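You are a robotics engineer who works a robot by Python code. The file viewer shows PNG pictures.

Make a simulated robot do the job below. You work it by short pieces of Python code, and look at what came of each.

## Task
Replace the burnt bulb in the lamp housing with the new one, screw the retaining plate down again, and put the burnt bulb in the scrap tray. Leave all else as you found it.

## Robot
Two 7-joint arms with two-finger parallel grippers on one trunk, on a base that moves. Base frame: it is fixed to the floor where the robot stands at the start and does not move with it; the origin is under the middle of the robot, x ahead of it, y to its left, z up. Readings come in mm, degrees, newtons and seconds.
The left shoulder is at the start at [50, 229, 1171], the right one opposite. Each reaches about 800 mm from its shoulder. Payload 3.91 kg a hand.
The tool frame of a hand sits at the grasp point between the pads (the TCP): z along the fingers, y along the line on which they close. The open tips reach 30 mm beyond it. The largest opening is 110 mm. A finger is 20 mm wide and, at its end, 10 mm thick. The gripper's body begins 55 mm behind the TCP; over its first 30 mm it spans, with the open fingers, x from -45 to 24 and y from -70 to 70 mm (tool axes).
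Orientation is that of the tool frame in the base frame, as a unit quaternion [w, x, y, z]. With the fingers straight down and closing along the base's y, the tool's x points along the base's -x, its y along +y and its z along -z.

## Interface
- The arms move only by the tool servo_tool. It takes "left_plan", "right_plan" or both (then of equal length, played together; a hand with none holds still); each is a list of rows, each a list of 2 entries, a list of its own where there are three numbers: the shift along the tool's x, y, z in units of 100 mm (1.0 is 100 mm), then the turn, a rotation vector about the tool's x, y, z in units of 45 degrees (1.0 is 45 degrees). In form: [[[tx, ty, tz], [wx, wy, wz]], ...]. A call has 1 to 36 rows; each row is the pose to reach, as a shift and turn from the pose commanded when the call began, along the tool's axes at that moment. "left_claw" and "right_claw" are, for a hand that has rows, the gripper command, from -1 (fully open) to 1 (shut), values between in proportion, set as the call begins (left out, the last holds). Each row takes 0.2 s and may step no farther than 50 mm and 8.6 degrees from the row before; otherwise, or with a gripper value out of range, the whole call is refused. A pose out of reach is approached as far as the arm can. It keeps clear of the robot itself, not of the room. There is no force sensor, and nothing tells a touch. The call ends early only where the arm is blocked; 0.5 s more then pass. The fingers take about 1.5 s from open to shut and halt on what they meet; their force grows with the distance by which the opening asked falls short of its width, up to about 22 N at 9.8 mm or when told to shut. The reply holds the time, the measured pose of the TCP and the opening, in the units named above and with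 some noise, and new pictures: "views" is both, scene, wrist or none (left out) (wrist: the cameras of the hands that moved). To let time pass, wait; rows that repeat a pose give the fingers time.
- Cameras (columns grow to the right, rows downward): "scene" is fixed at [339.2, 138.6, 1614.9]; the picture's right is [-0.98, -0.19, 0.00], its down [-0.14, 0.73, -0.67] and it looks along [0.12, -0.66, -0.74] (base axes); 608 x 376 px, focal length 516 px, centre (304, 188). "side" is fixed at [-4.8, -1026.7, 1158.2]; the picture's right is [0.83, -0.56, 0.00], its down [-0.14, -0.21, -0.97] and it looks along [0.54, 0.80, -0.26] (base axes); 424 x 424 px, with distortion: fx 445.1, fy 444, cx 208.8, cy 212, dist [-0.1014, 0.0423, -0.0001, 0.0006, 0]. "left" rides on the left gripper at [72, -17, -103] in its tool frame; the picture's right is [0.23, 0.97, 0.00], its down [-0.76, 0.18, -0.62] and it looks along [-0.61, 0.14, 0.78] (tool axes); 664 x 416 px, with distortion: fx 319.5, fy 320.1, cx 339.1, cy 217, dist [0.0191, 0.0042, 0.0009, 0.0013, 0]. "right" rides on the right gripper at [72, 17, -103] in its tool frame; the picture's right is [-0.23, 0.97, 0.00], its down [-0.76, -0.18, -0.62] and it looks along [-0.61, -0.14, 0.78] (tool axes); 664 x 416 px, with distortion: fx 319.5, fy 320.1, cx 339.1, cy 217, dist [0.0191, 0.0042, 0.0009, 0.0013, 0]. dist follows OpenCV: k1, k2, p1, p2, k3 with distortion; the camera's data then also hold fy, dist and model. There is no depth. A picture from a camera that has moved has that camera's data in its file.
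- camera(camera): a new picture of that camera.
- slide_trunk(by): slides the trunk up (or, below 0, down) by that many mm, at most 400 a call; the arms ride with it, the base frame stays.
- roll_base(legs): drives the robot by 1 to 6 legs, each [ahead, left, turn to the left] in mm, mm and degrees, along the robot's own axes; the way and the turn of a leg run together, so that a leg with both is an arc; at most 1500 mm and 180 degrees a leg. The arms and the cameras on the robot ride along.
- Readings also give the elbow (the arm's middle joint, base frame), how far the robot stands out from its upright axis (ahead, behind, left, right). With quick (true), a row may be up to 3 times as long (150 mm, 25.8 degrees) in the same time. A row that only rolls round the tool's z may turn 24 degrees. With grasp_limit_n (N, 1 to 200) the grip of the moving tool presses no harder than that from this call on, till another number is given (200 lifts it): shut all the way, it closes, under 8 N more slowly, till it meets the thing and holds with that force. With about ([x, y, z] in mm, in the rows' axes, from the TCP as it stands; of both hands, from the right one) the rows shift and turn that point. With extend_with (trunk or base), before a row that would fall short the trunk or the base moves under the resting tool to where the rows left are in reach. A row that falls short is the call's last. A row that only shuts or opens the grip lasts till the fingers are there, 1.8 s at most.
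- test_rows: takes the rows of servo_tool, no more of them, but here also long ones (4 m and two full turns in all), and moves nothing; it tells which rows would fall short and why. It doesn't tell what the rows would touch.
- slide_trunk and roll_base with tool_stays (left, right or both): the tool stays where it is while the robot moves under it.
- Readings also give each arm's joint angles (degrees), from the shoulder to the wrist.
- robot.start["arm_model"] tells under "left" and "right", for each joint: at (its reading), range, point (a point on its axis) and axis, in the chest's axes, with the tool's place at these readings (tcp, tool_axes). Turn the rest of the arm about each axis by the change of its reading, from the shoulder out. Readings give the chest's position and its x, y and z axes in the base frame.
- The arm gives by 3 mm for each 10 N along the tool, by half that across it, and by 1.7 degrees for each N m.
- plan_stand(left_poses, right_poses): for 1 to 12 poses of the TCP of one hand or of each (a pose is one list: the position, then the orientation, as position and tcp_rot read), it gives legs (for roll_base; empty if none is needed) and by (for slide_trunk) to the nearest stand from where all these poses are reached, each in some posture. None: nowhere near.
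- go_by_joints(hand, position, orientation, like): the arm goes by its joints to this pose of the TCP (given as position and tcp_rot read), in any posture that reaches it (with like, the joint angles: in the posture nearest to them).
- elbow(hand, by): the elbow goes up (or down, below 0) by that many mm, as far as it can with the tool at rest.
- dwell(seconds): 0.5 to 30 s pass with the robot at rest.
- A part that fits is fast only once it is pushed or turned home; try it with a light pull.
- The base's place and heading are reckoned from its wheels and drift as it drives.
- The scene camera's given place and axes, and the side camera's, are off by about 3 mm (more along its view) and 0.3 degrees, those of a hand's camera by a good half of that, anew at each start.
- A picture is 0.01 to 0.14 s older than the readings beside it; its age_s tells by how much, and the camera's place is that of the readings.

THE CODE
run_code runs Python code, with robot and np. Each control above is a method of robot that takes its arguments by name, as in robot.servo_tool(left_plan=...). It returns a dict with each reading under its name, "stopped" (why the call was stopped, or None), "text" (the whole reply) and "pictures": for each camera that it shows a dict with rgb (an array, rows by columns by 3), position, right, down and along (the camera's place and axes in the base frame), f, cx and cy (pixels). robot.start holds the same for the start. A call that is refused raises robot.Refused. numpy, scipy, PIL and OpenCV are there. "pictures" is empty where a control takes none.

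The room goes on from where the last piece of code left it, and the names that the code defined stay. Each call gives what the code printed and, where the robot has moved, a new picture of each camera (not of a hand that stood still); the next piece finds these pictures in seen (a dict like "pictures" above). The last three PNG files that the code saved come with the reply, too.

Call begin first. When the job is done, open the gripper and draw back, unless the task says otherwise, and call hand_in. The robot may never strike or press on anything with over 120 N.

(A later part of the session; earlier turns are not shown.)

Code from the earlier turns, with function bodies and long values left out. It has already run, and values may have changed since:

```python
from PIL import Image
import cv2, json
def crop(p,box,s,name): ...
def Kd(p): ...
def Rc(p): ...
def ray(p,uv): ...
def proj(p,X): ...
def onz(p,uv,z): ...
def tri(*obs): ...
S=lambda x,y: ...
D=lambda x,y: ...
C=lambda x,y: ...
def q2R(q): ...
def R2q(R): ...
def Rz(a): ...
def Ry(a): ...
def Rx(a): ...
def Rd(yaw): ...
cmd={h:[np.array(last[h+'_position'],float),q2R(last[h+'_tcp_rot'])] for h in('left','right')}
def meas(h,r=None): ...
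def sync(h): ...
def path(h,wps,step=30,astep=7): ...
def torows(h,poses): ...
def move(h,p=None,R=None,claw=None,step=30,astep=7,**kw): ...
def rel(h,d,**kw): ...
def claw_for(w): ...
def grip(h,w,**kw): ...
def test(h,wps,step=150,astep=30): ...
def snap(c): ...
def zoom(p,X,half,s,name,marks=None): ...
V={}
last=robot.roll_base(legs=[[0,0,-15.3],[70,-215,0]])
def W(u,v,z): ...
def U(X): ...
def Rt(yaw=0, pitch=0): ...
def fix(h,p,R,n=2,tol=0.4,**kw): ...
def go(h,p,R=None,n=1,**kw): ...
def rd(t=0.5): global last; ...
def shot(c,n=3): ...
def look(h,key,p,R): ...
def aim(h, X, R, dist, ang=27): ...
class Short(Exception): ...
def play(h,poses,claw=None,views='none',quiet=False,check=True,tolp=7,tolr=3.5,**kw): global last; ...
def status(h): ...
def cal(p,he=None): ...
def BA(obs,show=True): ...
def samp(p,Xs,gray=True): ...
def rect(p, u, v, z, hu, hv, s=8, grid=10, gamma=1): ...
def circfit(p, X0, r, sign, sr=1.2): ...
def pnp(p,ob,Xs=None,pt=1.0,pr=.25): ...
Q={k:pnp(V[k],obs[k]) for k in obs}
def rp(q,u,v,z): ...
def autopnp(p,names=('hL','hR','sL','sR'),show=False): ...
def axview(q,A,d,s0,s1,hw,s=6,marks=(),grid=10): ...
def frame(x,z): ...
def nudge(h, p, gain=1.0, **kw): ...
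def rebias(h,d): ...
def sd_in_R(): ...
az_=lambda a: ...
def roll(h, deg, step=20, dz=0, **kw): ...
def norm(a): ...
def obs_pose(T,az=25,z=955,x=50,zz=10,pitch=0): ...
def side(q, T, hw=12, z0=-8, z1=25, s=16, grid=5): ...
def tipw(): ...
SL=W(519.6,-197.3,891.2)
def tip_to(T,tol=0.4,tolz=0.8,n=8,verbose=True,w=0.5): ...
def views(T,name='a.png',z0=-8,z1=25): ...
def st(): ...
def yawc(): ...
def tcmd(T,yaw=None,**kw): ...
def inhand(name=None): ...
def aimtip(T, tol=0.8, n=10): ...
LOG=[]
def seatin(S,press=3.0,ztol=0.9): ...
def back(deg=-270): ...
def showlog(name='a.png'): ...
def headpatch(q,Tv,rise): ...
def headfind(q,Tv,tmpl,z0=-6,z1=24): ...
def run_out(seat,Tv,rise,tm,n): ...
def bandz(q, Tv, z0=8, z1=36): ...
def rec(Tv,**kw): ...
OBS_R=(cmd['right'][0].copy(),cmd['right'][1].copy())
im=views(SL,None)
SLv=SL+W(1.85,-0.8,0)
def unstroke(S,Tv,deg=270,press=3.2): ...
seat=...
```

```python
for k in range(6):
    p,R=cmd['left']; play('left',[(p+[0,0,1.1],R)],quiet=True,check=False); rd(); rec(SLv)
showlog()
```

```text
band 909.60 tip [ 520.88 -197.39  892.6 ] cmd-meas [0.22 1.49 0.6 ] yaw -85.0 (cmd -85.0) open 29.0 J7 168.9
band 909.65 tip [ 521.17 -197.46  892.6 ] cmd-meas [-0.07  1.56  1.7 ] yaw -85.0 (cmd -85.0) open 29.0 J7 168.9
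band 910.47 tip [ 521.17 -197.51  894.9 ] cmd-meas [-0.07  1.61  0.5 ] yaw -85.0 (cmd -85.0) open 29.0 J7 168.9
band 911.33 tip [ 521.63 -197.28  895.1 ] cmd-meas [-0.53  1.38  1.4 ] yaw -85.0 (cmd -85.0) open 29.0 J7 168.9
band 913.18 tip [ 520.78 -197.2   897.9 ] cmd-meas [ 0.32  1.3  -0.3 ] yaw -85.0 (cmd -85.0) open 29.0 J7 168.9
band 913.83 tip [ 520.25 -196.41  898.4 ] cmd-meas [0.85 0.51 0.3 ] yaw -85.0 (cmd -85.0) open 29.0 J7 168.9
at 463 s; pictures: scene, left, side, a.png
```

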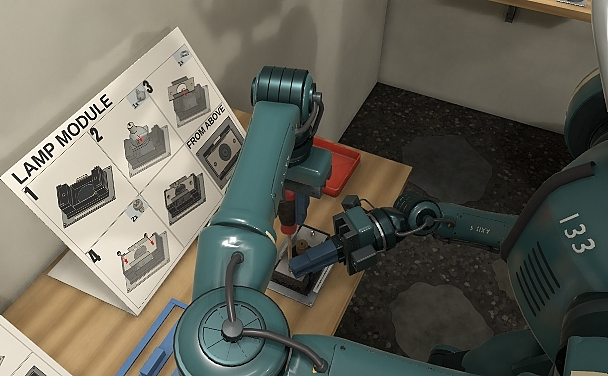

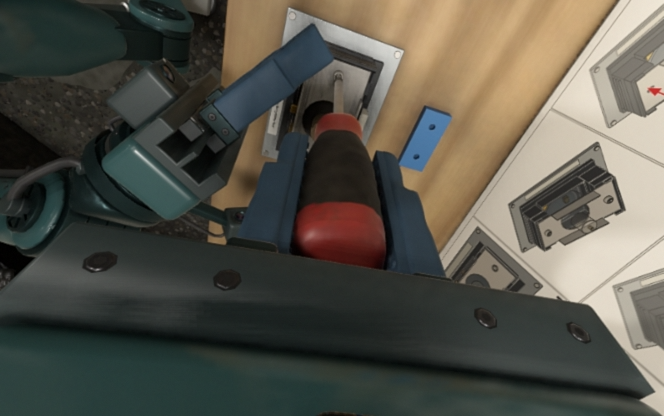

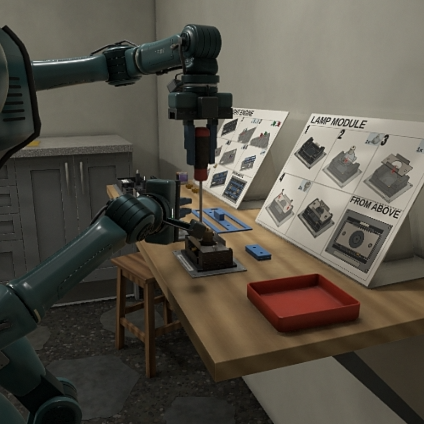

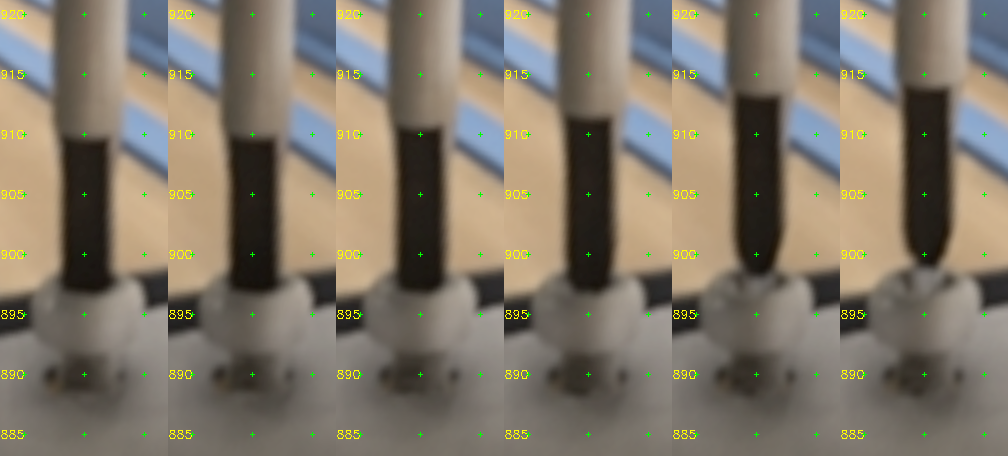

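```python
seat=W(520.5,-197.2,893.7)
tcmd(seat+[0,0,9],step=3); back(); print(seatin(seat))
for k in range(4):
    if k: roll('left',[0,70,90,90][k],step=12,dz=.1,quiet=True); rd()
    rec(SLv)
showlog('b.png')
rel('left',[0,0,1.5],quiet=True)
for k in range(4):
    p,R=cmd['left']; play('left',[(p+[0,0,0.9],R)],quiet=True,check=False); rd(); rec(SLv)
showlog()
```

```text
(array([ 0.76, -0.14,  5.4 ]), array([-1.36,  0.43, -0.2 ]))
band 909.75 tip [ 519.14 -196.77  893.5 ] cmd-meas [ 1.66  0.47 -2.  ] yaw 5.0 (cmd 5.0) open 29.0 J7 -100.3
band 909.60 tip [ 520.38 -197.42  894.4 ] cmd-meas [ 0.42  1.12 -2.8 ] yaw 74.8 (cmd 75.0) open 29.0 J7 -30.8
band 909.64 tip [ 520.45 -197.05  893.6 ] cmd-meas [ 0.35  0.75 -1.9 ] yaw 164.5 (cmd 165.0) open 29.0 J7 58.7
band 909.58 tip [ 520.77 -197.14  893.6 ] cmd-meas [ 0.03  0.84 -1.8 ] yaw -105.1 (cmd -105.0) open 29.0 J7 149.0
band 909.60 tip [ 520.38 -198.11  895.1 ] cmd-meas [ 0.42  1.81 -0.9 ] yaw -105.3 (cmd -105.0) open 29.0 J7 148.9
band 910.35 tip [ 520.82 -197.97  895.4 ] cmd-meas [-0.02  1.67 -0.3 ] yaw -105.2 (cmd -105.0) open 29.0 J7 149.0
band 911.38 tip [ 521.5 -197.1  895.4] cmd-meas [-0.7  0.8  0.6] yaw -105.2 (cmd -105.0) open 29.0 J7 148.9
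band 911.38 tip [ 521.52 -197.2   895.4 ] cmd-meas [-0.72  0.9   1.5 ] yaw -105.2 (cmd -105.0) open 29.0 J7 148.9
at 482 s; pictures: scene, left, side, b.png, a.png
```

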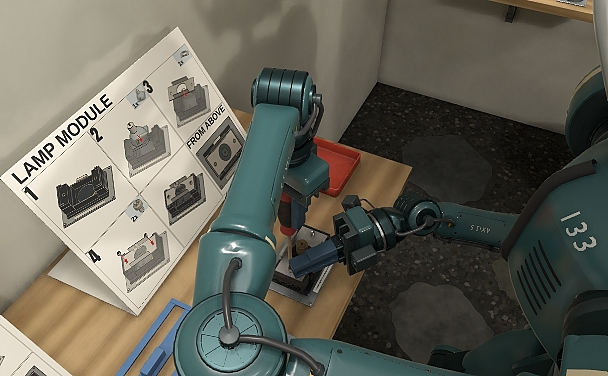

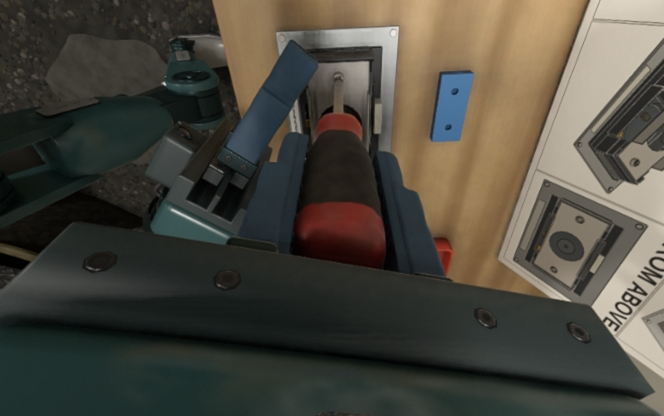

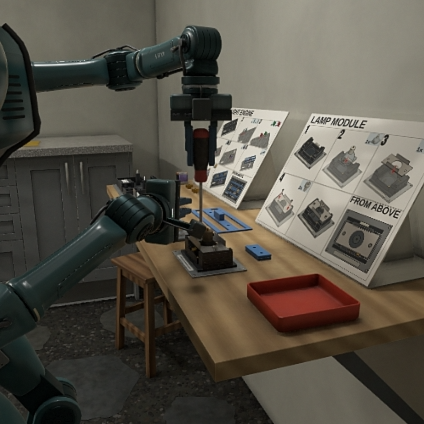

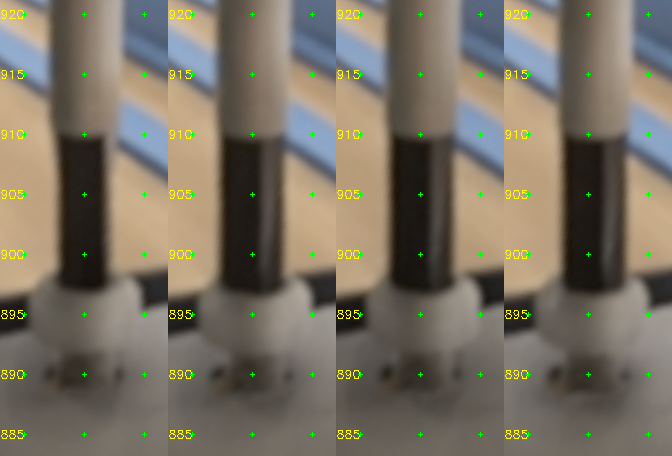

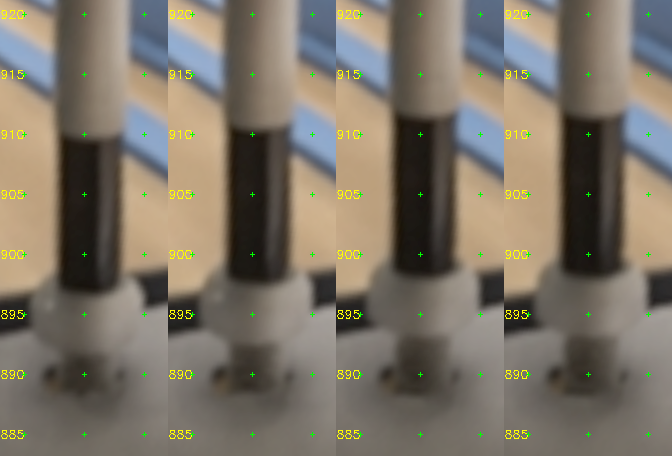

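```python
rel('left',W(0,0,-2.5),quiet=True); rd(); rec(SLv)
rel('left',W(1.8,0,0.5),quiet=True); rd(); rec(SLv)
for k in range(5):
    p,R=cmd['left']; play('left',[(p+[0,0,1.1],R)],quiet=True,check=False); rd(); rec(SLv)
showlog()
```

```text
band 909.74 tip [ 520.84 -197.42  893.8 ] cmd-meas [-0.04  1.12  0.6 ] yaw -105.3 (cmd -105.0) open 29.0 J7 149.2
band 909.73 tip [ 520.94 -196.26  894.8 ] cmd-meas [ 1.66 -0.04  0.1 ] yaw -105.3 (cmd -105.0) open 29.0 J7 148.8
band 910.51 tip [ 520.4 -196.2  894.5] cmd-meas [ 2.2 -0.1  1.5] yaw -105.3 (cmd -105.0) open 29.0 J7 148.7
band 911.88 tip [ 520.5 -196.4  897.4] cmd-meas [ 2.1  0.1 -0.3] yaw -105.3 (cmd -105.0) open 29.0 J7 148.7
band 912.50 tip [ 521.35 -198.03  896.7 ] cmd-meas [1.25 1.73 1.5 ] yaw -105.2 (cmd -105.0) open 29.0 J7 148.9
band 914.55 tip [ 523.01 -197.81  898.9 ] cmd-meas [-0.41  1.51  0.4 ] yaw -105.1 (cmd -105.0) open 29.0 J7 149.2
band 914.37 tip [ 522.68 -197.61  898.8 ] cmd-meas [-0.08  1.31  1.6 ] yaw -105.2 (cmd -105.0) open 29.0 J7 149.2
at 489 s; pictures: scene, side, a.png
```

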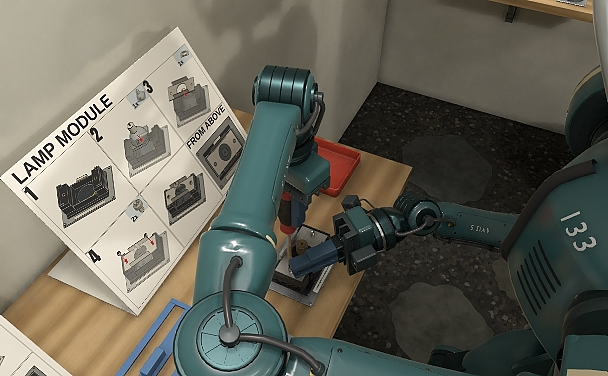

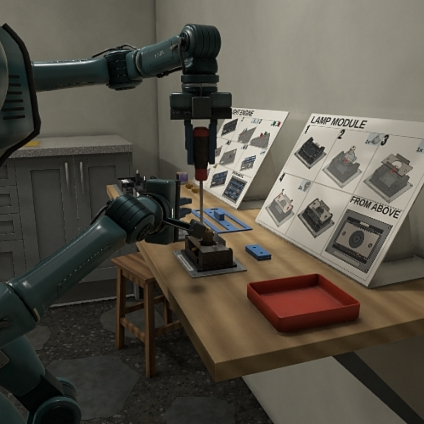

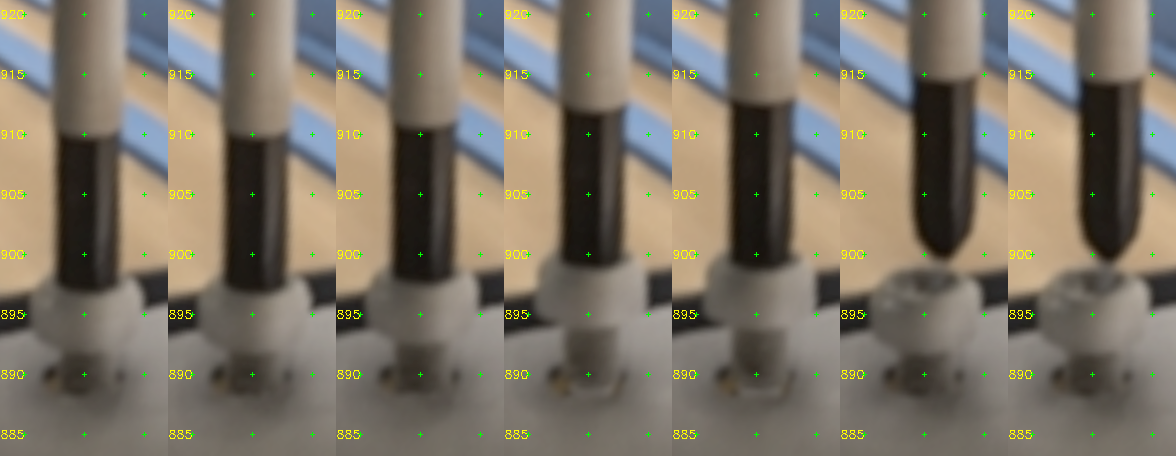

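```python
seatL_free=seat.copy()
tcmd(seat+[0,0,20],step=5); tcmd(seat+[0,0,70]); V['g1']=shot('right',4)
roll('left',-200,step=20,quiet=True)
move('left',W(500,130,1150),Rt(55))
PARK_L=(cmd['left'][0].copy(),cmd['left'][1].copy())
rel('right',[0,0,80],quiet=True)
test('right',[(W(520,-240,1030),Rt(-90))],step=40,astep=10)
move('right',W(520,-240,1030),Rt(-90),claw=claw_for(76)); print(U(last['right_elbow']))
```

```text
left uvz [ 500.83  131.51 1146.3 ] err [ 0.83  1.51 -3.7 ] rerr [-0.13  0.19 -0.01] open 29.3 J [105.9, 63.7, -83.8, 99.4, -79.0, 108.9, -87.8] t 496.1
every row is in reach
right uvz [ 520.16 -242.02 1029.3 ] err [ 0.16 -2.02 -0.7 ] rerr [-0.09  0.07  0.21] open 75.8 J [85.7, 19.1, -78.5, 94.2, -93.4, 100.4, -15.0] t 502.0
[ 427.25 -519.63 1166.  ]
at 502 s; pictures: scene, right, left, side
```

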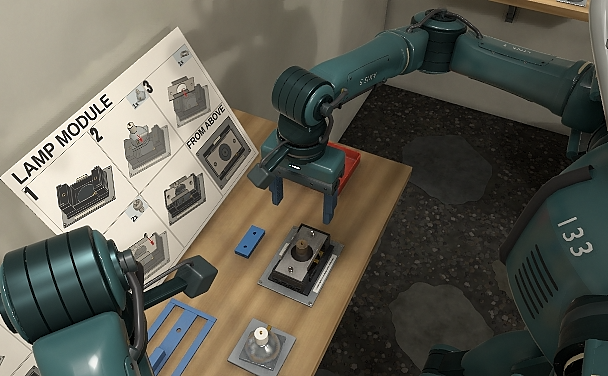

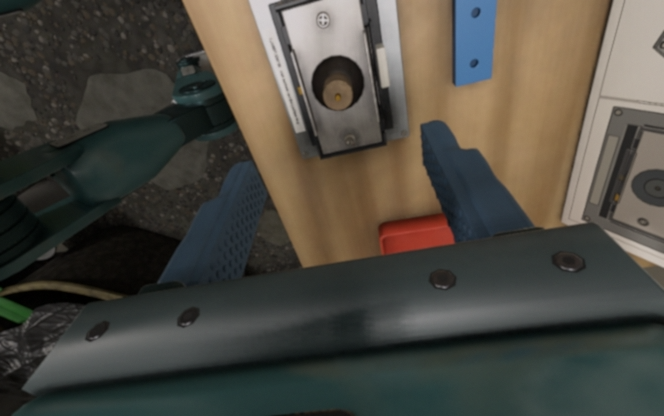

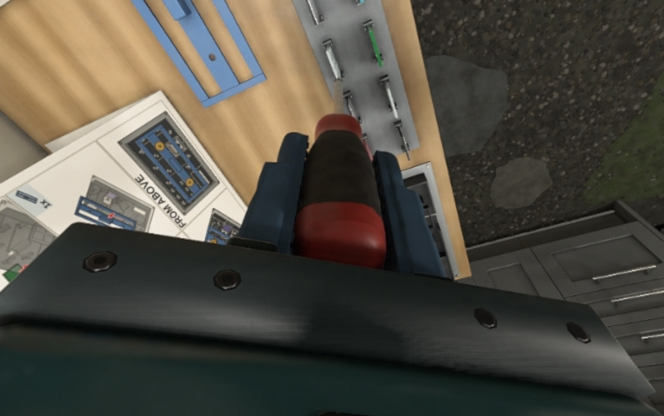

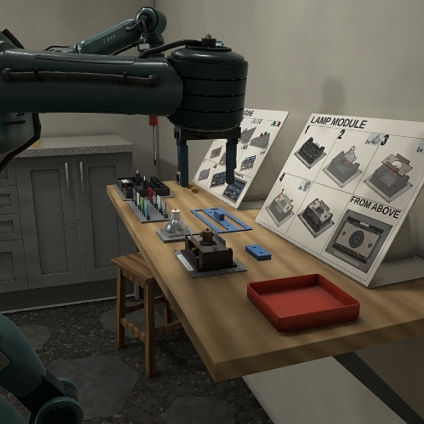

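```python
look('right','h0',W(520,-239.5,945),Rt(-90))
q=cal(V['h0'])
Image.fromarray(rect(q,520,-240,888,45,70,9,gamma=.8)).save('a.png')
Image.fromarray(V['h0']['rgb']).resize((1328,832),Image.BICUBIC).save('b.png')
print('flange top',U(tri(rp(Q['c7'],552,-240,888),rp(Q['c5'],537,-240,888))[0]))
```

```text
h0 [ 519.72 -238.82  943.6 ] [-0.28  0.68 -1.4 ] [78.0, 19.3, -84.2, 93.5, -101.2, 92.5, -16.0] chest [16.0, -224.9, 1183.8]
flange top [ 543.91 -241.19  899.46]
at 504 s; pictures: scene, right, side, a.png, b.png
```

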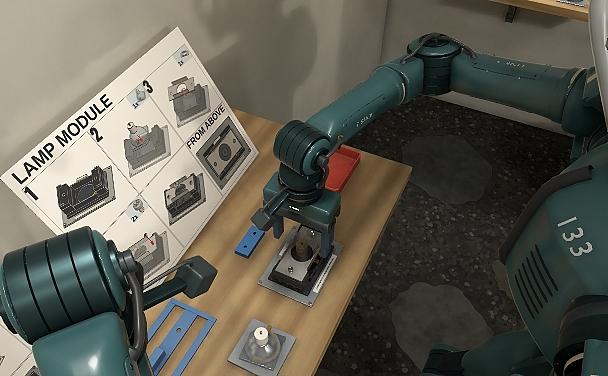

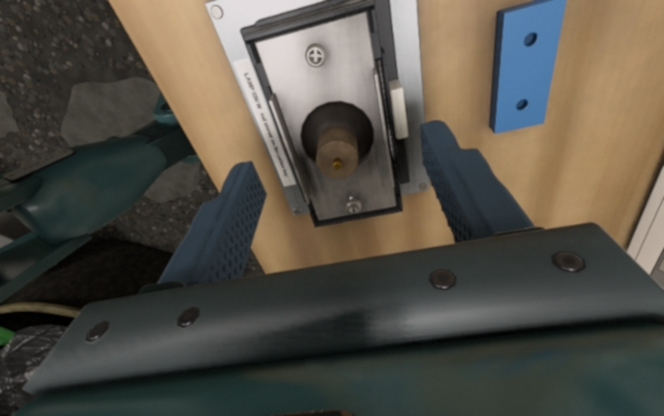

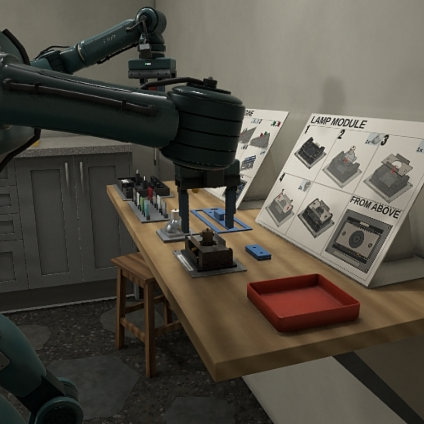

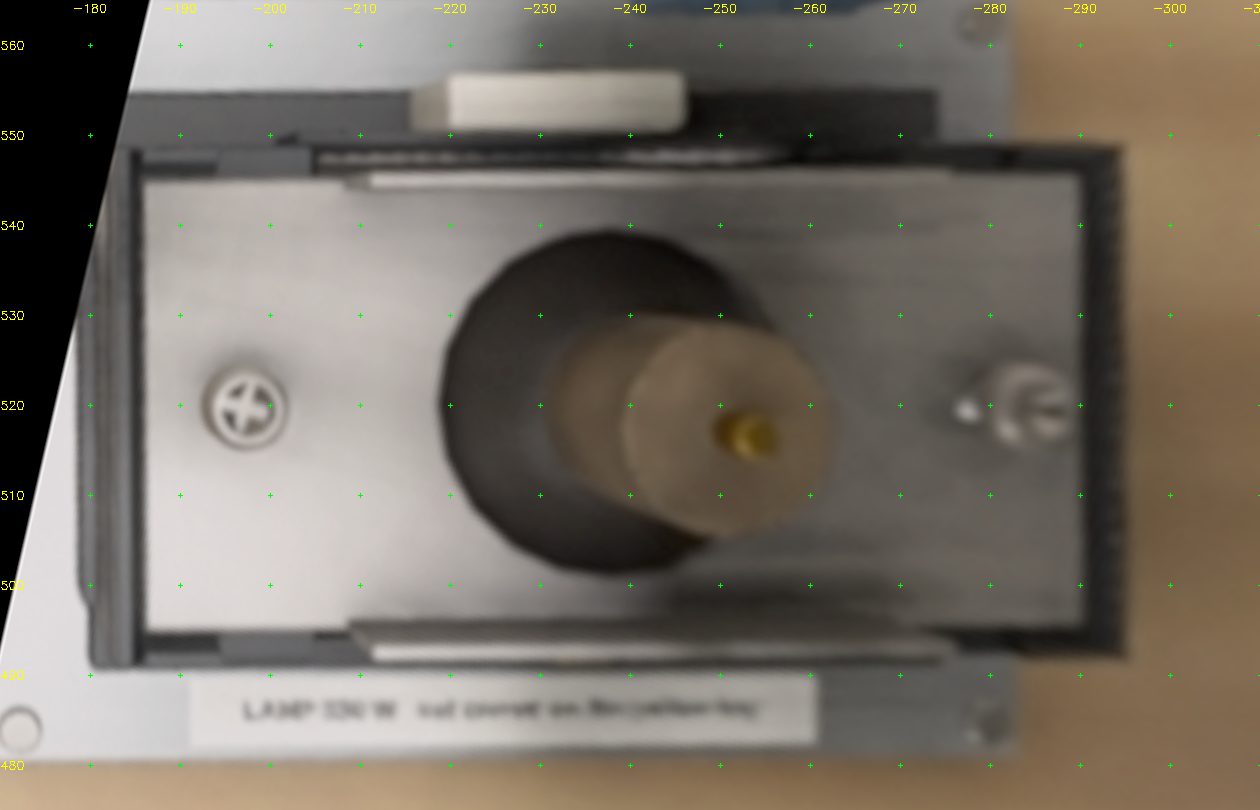

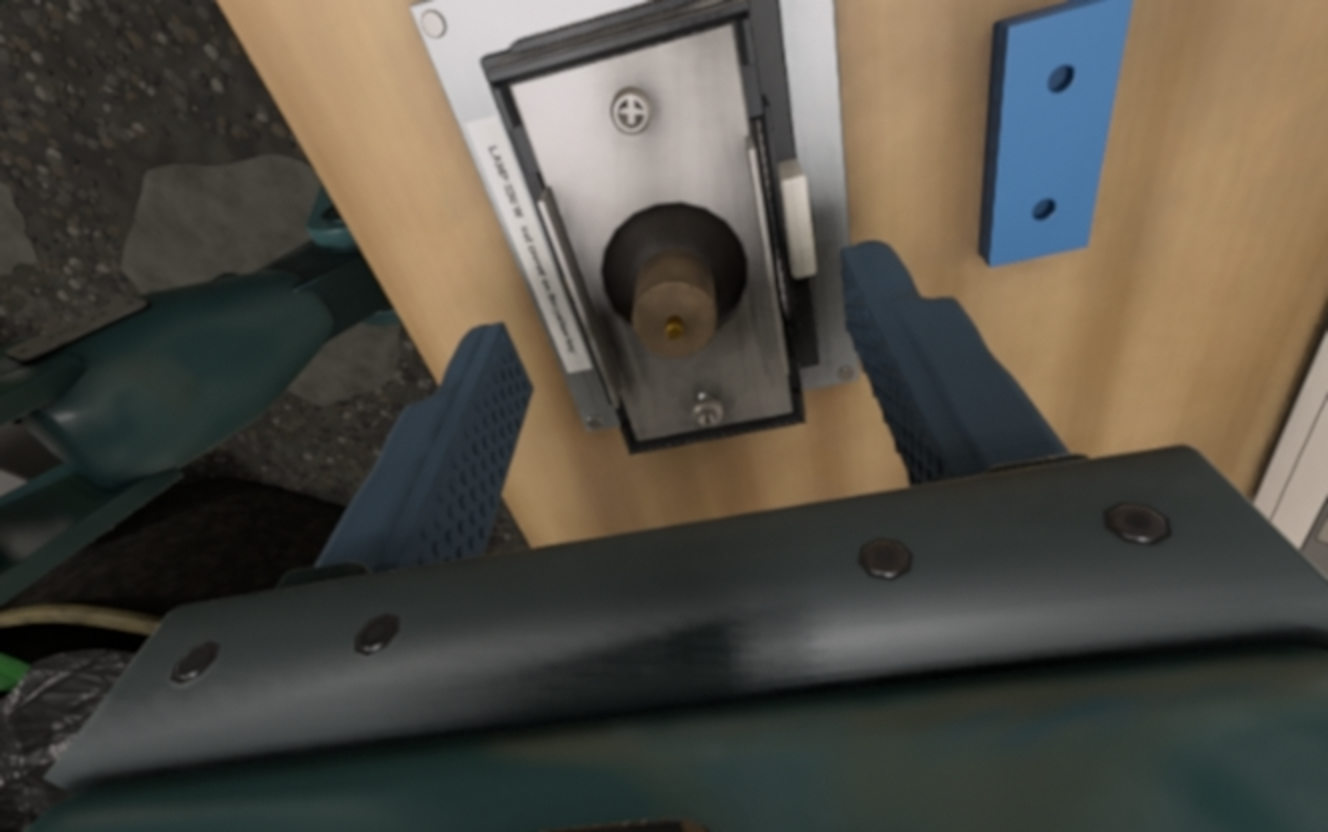

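```python
def settle(h,p,tol=0.6,tolz=1.0,n=8,g=0.55):
    for i in range(n):
        e=np.array(p)-meas(h)[0]
        if np.linalg.norm(e[:2])<tol and abs(e[2])<tolz: break
        play(h,[(cmd[h][0]+g*e,cmd[h][1])],quiet=True,check=False); rd()
    print('settled err',U(meas(h)[0]-p),'n',i,'cmd-meas',U(cmd[h][0]-meas(h)[0]))
PL=W(520.3,-238.2,914.5); RPL=Rt(-89.8)
move('right',PL+[0,0,0.8],RPL,claw=claw_for(66),step=8); rd(); settle('right',PL)
V['h1']=shot('right',4)
Image.fromarray(rect(cal(V['h1']),520,-240,888,45,70,9,gamma=.8)).save('a.png')
```

```text
right uvz [ 520.85 -238.    912.6 ] err [ 0.55  0.2  -2.7 ] rerr [-0.09  0.07 -0.06] open 65.6 J [75.4, 18.9, -86.1, 91.9, -103.9, 89.6, -16.7] t 505.3
settled err [0.22 0.63 0.5 ] n 7 cmd-meas [-0.04  0.74  0.9 ]
at 513 s; pictures: scene, right, side, a.png
```

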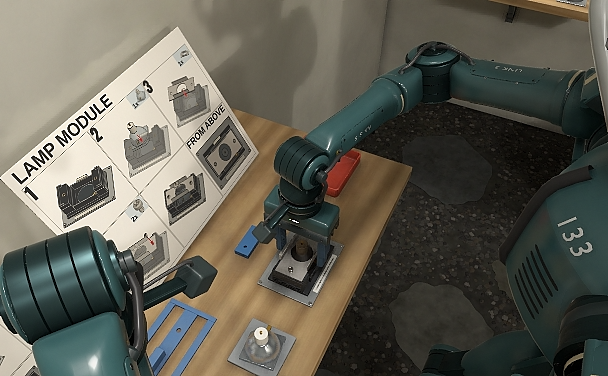

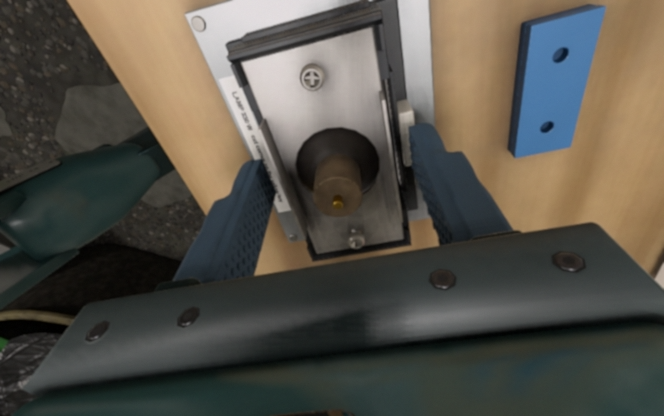

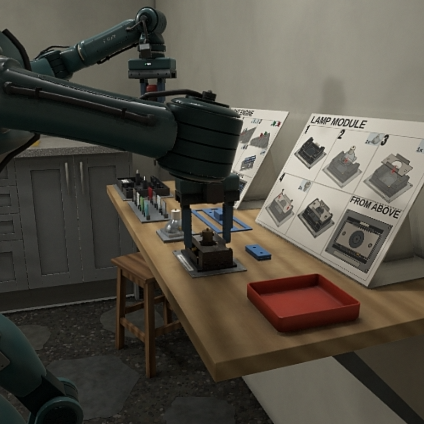

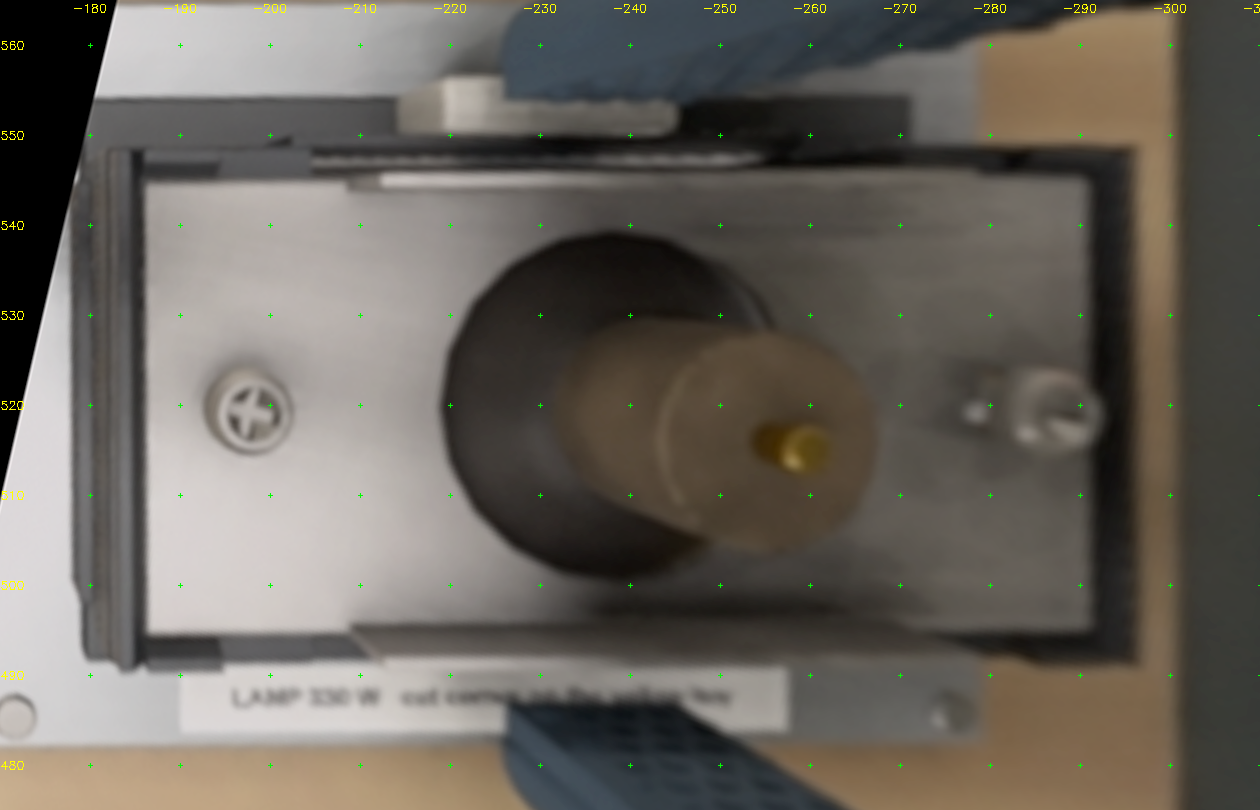

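```python
grip('right',58,quiet=True); grip('right',0); rd(); status('right')
PLpick=meas('right'); PLcmd=(cmd['right'][0].copy(),cmd['right'][1].copy())
V['h2']=shot('right',5)
def hand_top(q,zt,hx=62,hy=36,s=8,grid=0):
    # view of the plane z=zt of the right tool's frame, fixed to the hand (raw pixels, constant map)
    xs=hx-(np.arange(int(2*hx*s))+.5)/s; ys=hy-(np.arange(int(2*hy*s))+.5)/s
    G=np.stack([np.broadcast_to(xs[None,:],(len(ys),len(xs))),np.broadcast_to(ys[:,None],(len(ys),len(xs))),np.full((len(ys),len(xs)),zt)],-1)
    uv=proj(HQ,G.reshape(-1,3)).reshape(len(ys),len(xs),2).astype(np.float32)
    return (255*(cv2.remap(q['rgb'],uv[...,0],uv[...,1],cv2.INTER_CUBIC)/255.)**.8).astype(np.uint8)
q=cal(V['h2']); p,R=PLpick
HQ=dict(q); HQ['position']=R.T@(q['position']-p); HQ['right'],HQ['down'],HQ['along']=(R.T@Rc(q)).T
print(HQ['position'])
ims=[hand_top(V['h2'],27.5,s=5)]
for k in range(5):
    rel('right',[0,0,2],quiet=True); rd(); print(U(meas('right')[0]-PLpick[0]),last['right_opening']); ims.append(hand_top(shot('right',3),27.5,s=5))
Image.fromarray(np.vstack([np.hstack(ims[i:i+2]) for i in(0,2,4)])).save('a.png')
```

```text
right uvz [ 520.6  -237.45  915.  ] err [ 0.11 -0.62 -0.9 ] rerr [-0.09  0.07 -0.06] open 49.5 J [75.5, 18.9, -86.0, 92.1, -103.7, 89.8, -16.5] t 514.9
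right uvz [ 520.6  -237.45  915.  ] err [ 0.11 -0.62 -0.9 ] rerr [-0.09  0.07 -0.06] open 49.5 J [75.5, 18.9, -86.0, 92.1, -103.7, 89.8, -16.5] t 515.4
[  72.21   17.3  -103.85]
[ 0.92 -1.1  -0.2 ] 49.5
[0.08 1.26 2.4 ] 49.5
[1.2  0.94 5.4 ] 49.5
[-0.12  1.21  7.4 ] 49.5
[ 0.1   0.03 10.6 ] 49.5
at 521 s; pictures: scene, right, side, a.png
```

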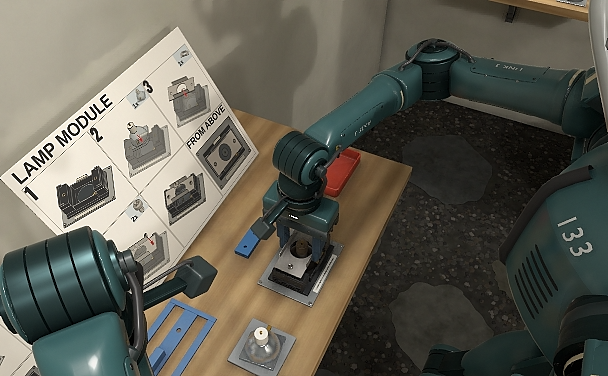

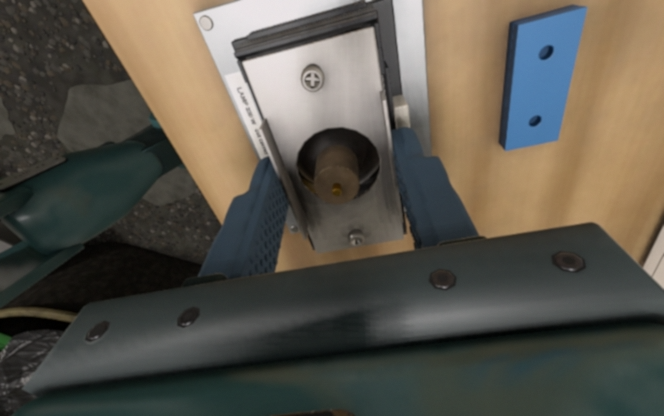

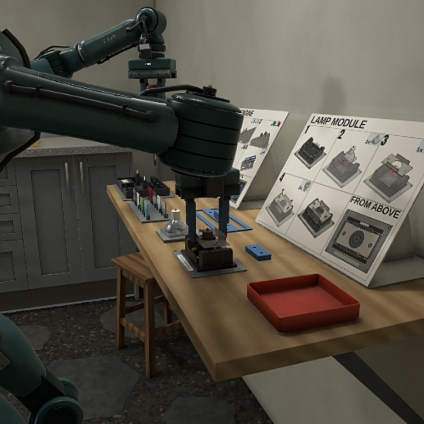

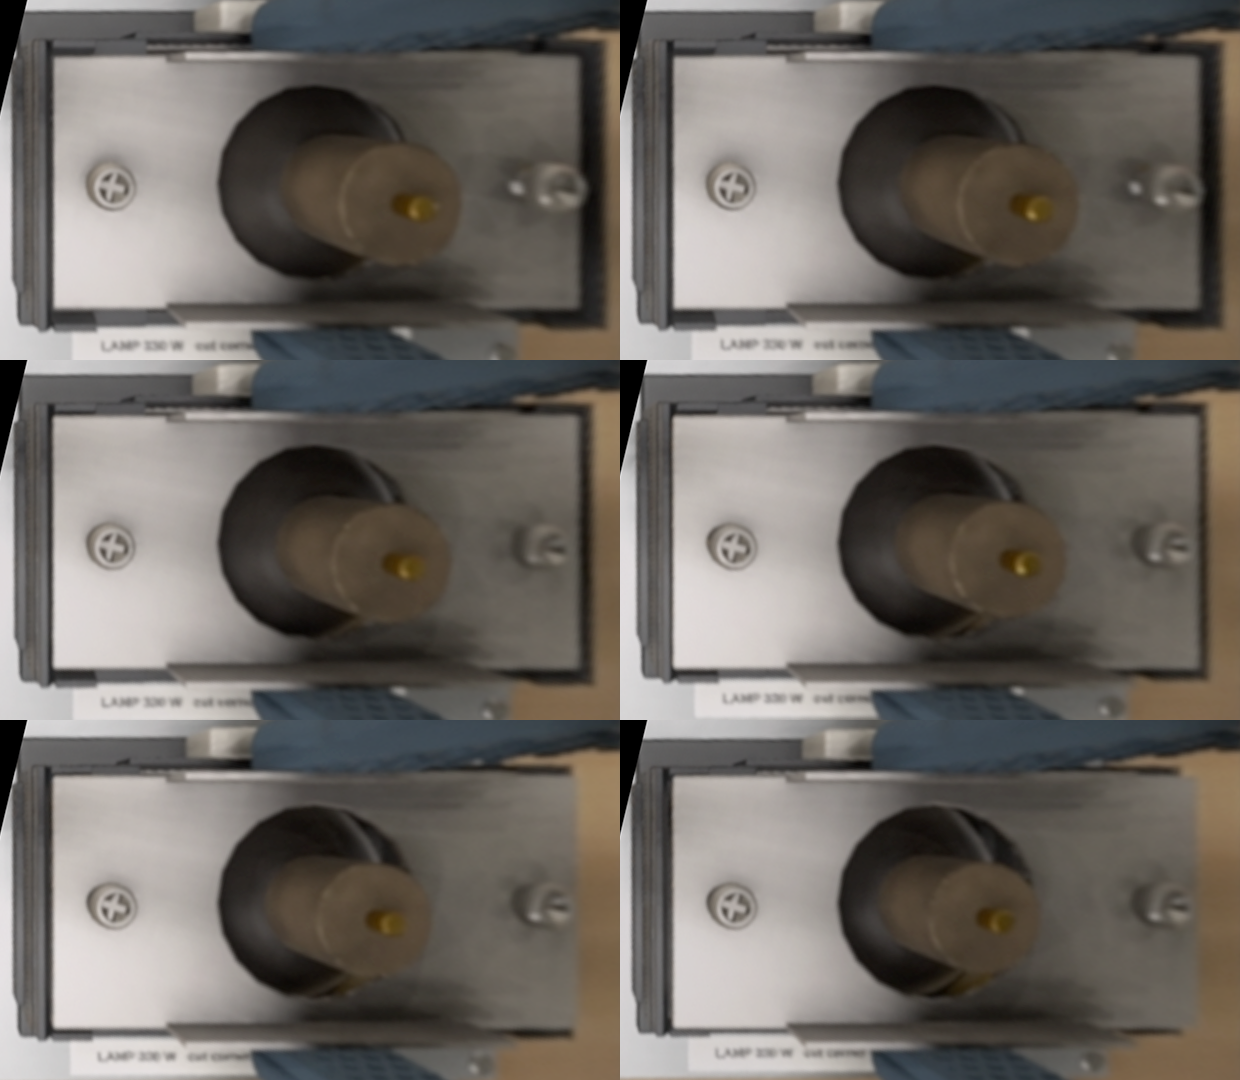

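```python
V['h3']=shot('right',5); H3=meas('right')
rel('right',[0,0,45],step=5); rd(); V['h4']=shot('right',4)
BLK=W(624.7,-238.8,861.3)
pb=PLpick[0]+W(624.7-520.05,-0.6,0)
move('right',[pb[0],pb[1],cmd['right'][0][2]],None,step=8); 
move('right',[pb[0],pb[1],915-(886-861.3)+14],None,step=6); rd()
V['h5']=shot('right',4)
Image.fromarray(np.hstack([hand_top(V[k],27.5,s=5) for k in('h4','h5')])).save('a.png')
Image.fromarray(rect(cal(V['h5']),625,-240,861.3,45,70,8,gamma=.8)).save('b.png')
```

```text
right uvz [ 520.   -236.37  969.7 ] err [-0.49  0.46 -1.2 ] rerr [-0.   -0.   -0.15] open 49.5 J [80.4, 18.8, -82.5, 93.7, -98.9, 94.9, -15.4] t 523.2
right uvz [ 625.81 -239.49  970.6 ] err [ 0.56 -1.44 -0.3 ] rerr [-0.09  0.07 -0.15] open 49.5 J [83.1, 9.5, -82.6, 63.2, -98.9, 92.6, -36.2] t 526.9
right uvz [ 624.45 -237.89  904.  ] err [-0.8   0.16 -0.3 ] rerr [-0.   -0.   -0.15] open 49.5 J [77.4, 8.5, -85.6, 60.4, -102.2, 86.1, -37.4] t 529.7
at 530 s; pictures: scene, right, side, a.png, b.png
```

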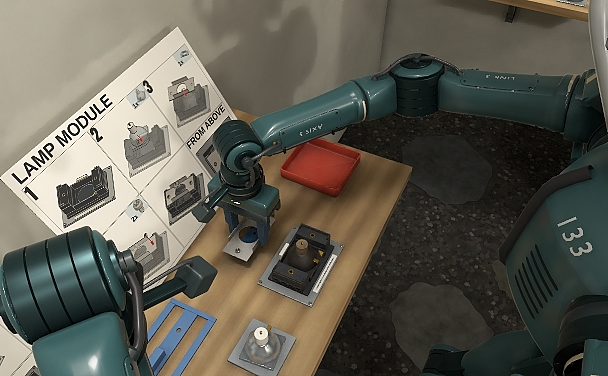

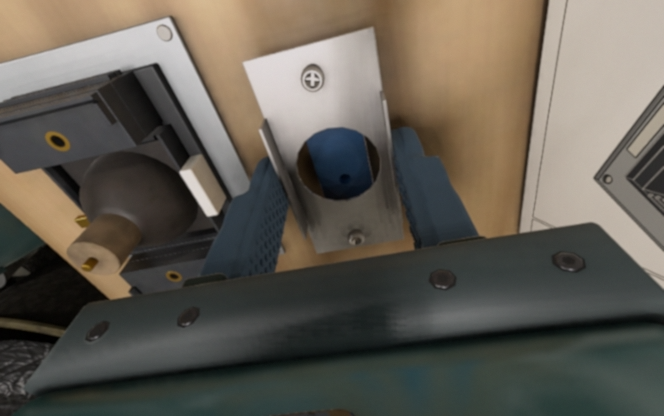

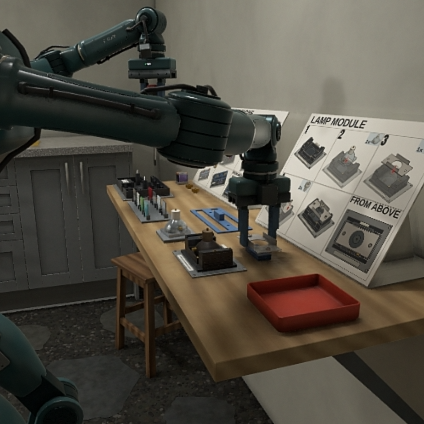

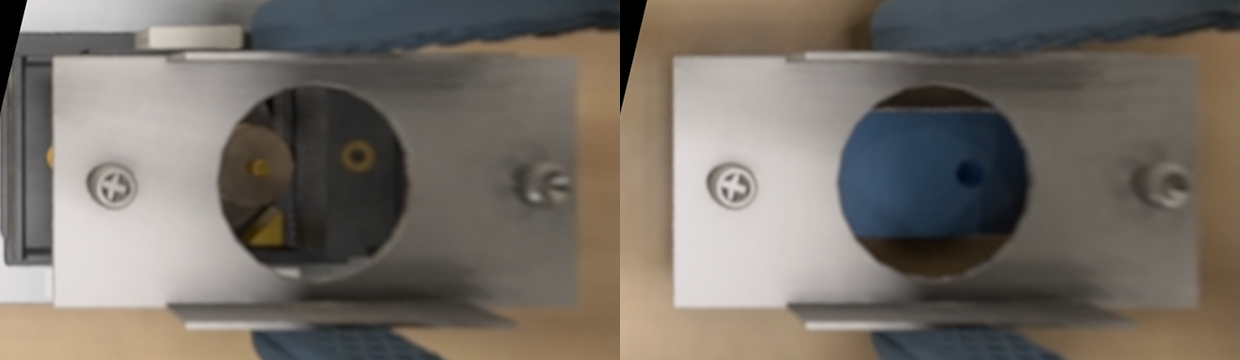

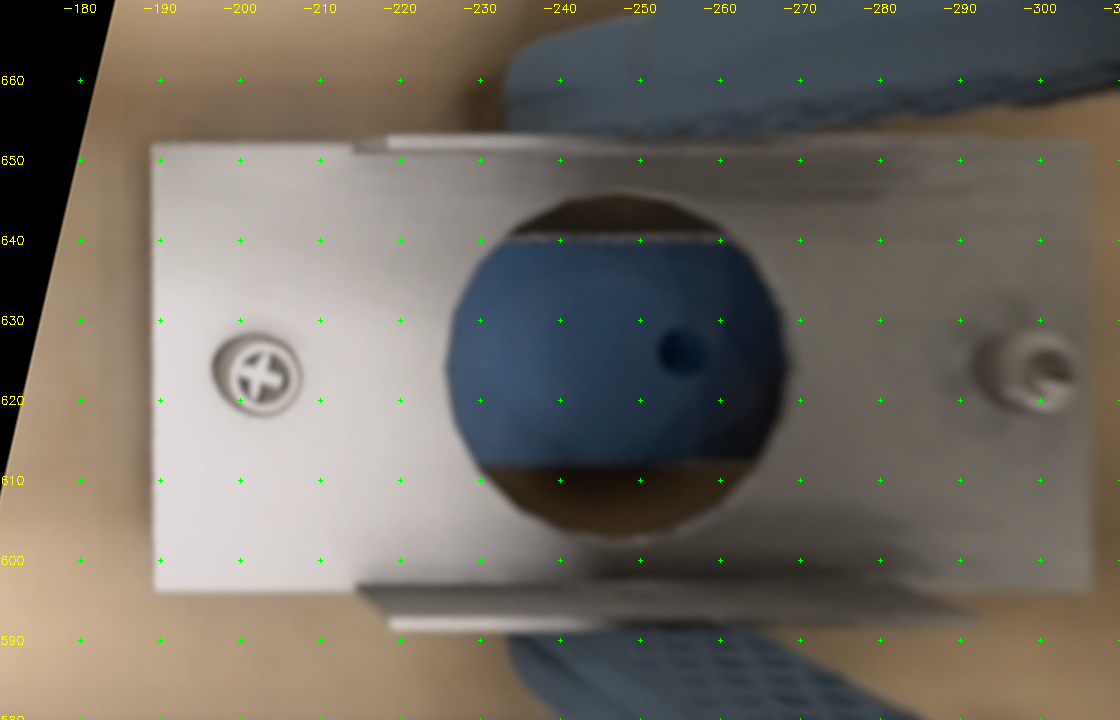

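```python
pb=W(626.6,-237.5,890.0)
move('right',pb+[0,0,4],None,step=4); rd()
for k in range(3):
    rel('right',[0,0,-1.5],quiet=True); rd(); print(U(meas('right')[0]),U(cmd['right'][0]))
V['h6']=shot('right',4)
Image.fromarray(np.hstack([hand_top(V[k],27.5,s=5) for k in('h5','h6')])).save('a.png')
Image.fromarray(rect(cal(V['h6']),625,-240,861.3,45,70,8,gamma=.8)).save('b.png')
crop(shot('side',4),(215,215,305,275),12,'c.png')
```

```text
right uvz [ 626.33 -237.18  892.8 ] err [-0.27  0.32 -1.2 ] rerr [-0.   -0.   -0.15] open 49.5 J [76.5, 7.7, -86.0, 58.6, -102.6, 85.0, -38.3] t 531.2
[ 627.64 -237.45  891.4 ] [ 626.6 -237.5  892.5]
[ 626.86 -236.83  890.5 ] [ 626.6 -237.5  891. ]
[ 626.98 -236.9   890.1 ] [ 626.6 -237.5  889.5]
at 535 s; pictures: scene, right, side, a.png, b.png, c.png
```

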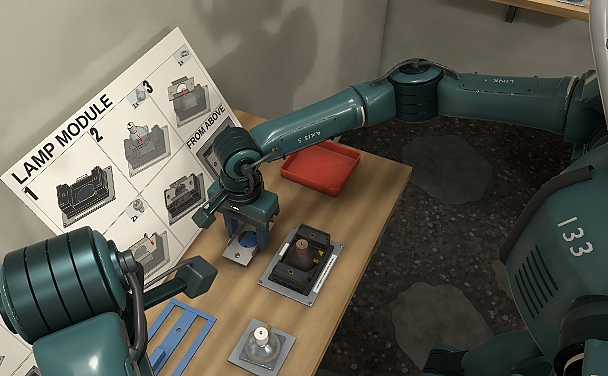

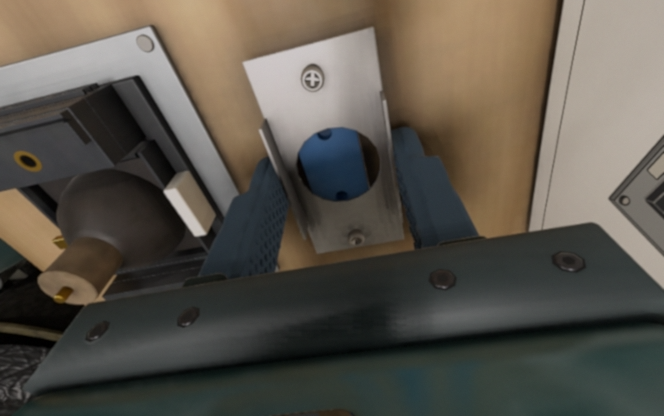

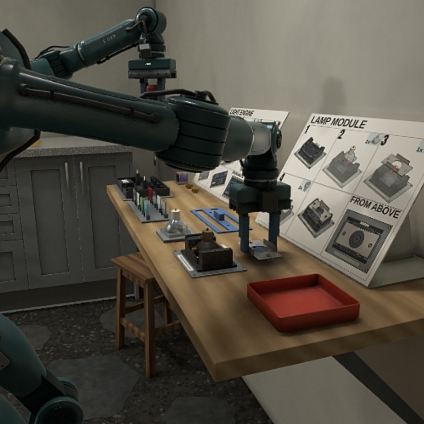

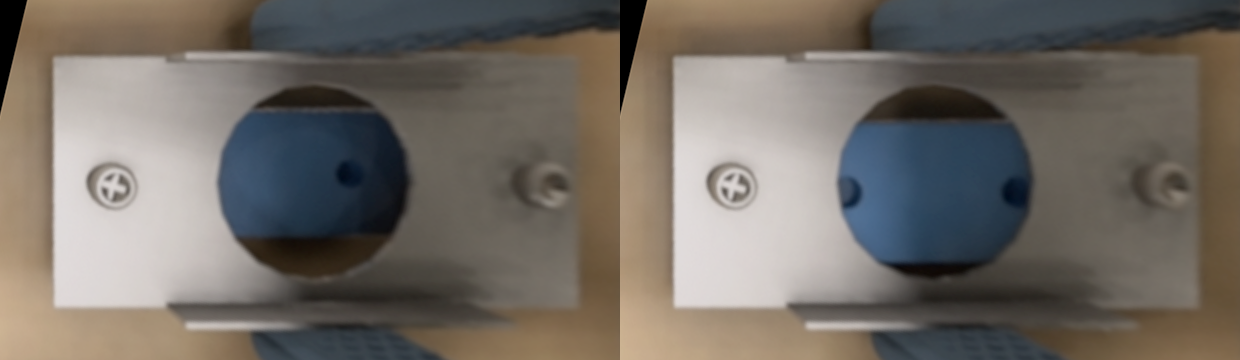

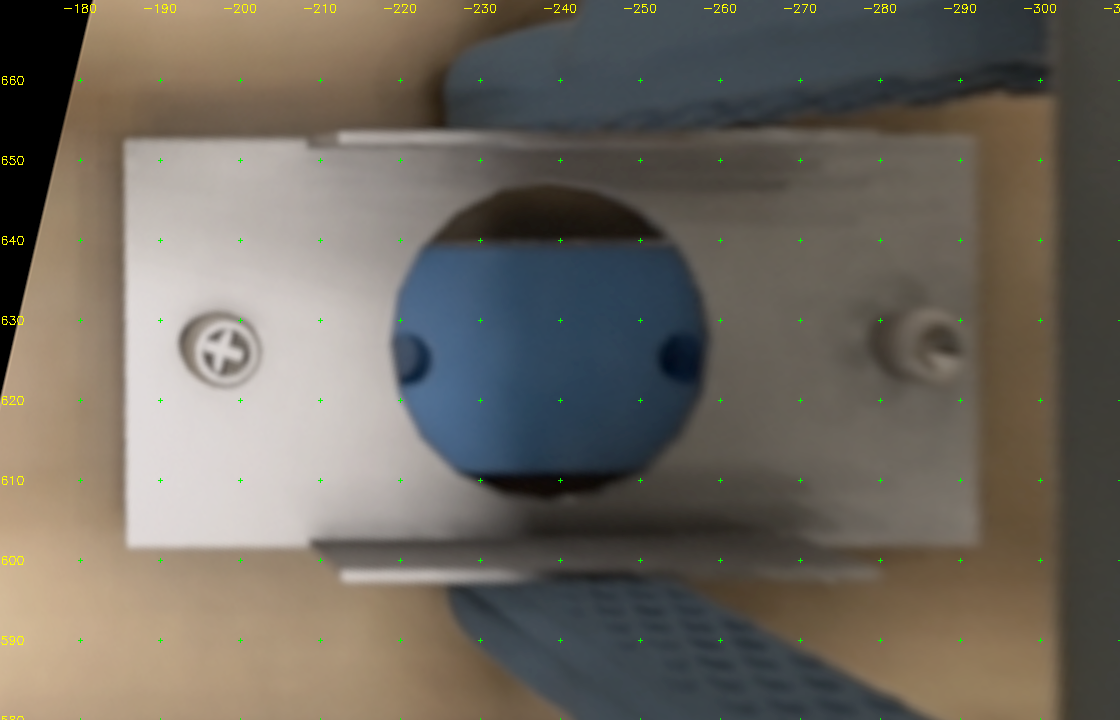

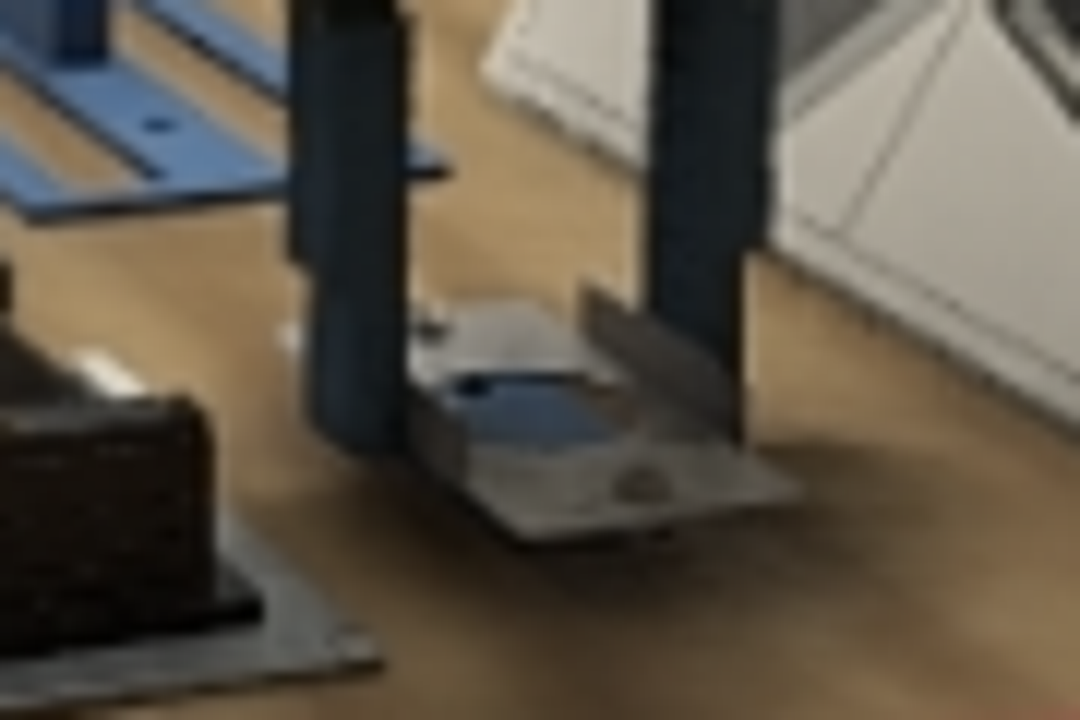

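```python
rel('right',[0,0,-1.5],quiet=True); rd(); print(U(meas('right')[0]),U(cmd['right'][0]))
V['h7']=shot('right',4)
PLblk=meas('right')
grip('right',53,quiet=True); rd(); grip('right',64); rd()
V['h8']=shot('right',4)
rel('right',[0,0,30],step=6,quiet=True); rel('right',[0,0,60]); rd(); V['h9']=shot('right',4)
Image.fromarray(np.hstack([hand_top(V[k],27.5,s=5) for k in('h7','h8')])).save('a.png')
look('right','i0',W(520,-239,975),Rt(-90))
Image.fromarray(rect(cal(V['i0']),520,-240,886,45,70,9,gamma=.6)).save('b.png')
```

```text
[ 626.98 -236.9   890.  ] [ 626.6 -237.5  888. ]
right uvz [ 627.47 -238.73  886.5 ] err [ 0.87 -1.23 -1.5 ] rerr [-0.   -0.   -0.15] open 64.5 J [76.1, 7.5, -86.2, 58.0, -102.8, 84.4, -38.5] t 537.5
right uvz [ 628.18 -236.37  977.9 ] err [ 1.58  1.13 -0.1 ] rerr [-0.   -0.   -0.15] open 64.5 J [84.1, 8.8, -82.6, 62.0, -98.2, 93.0, -36.6] t 540.3
i0 [ 521.57 -240.3   974.3 ] [ 1.57 -1.3  -0.7 ] [81.3, 19.4, -82.9, 94.0, -97.9, 94.7, -15.6] chest [15.9, -224.9, 1183.8]
at 543 s; pictures: scene, right, side, a.png, b.png
```

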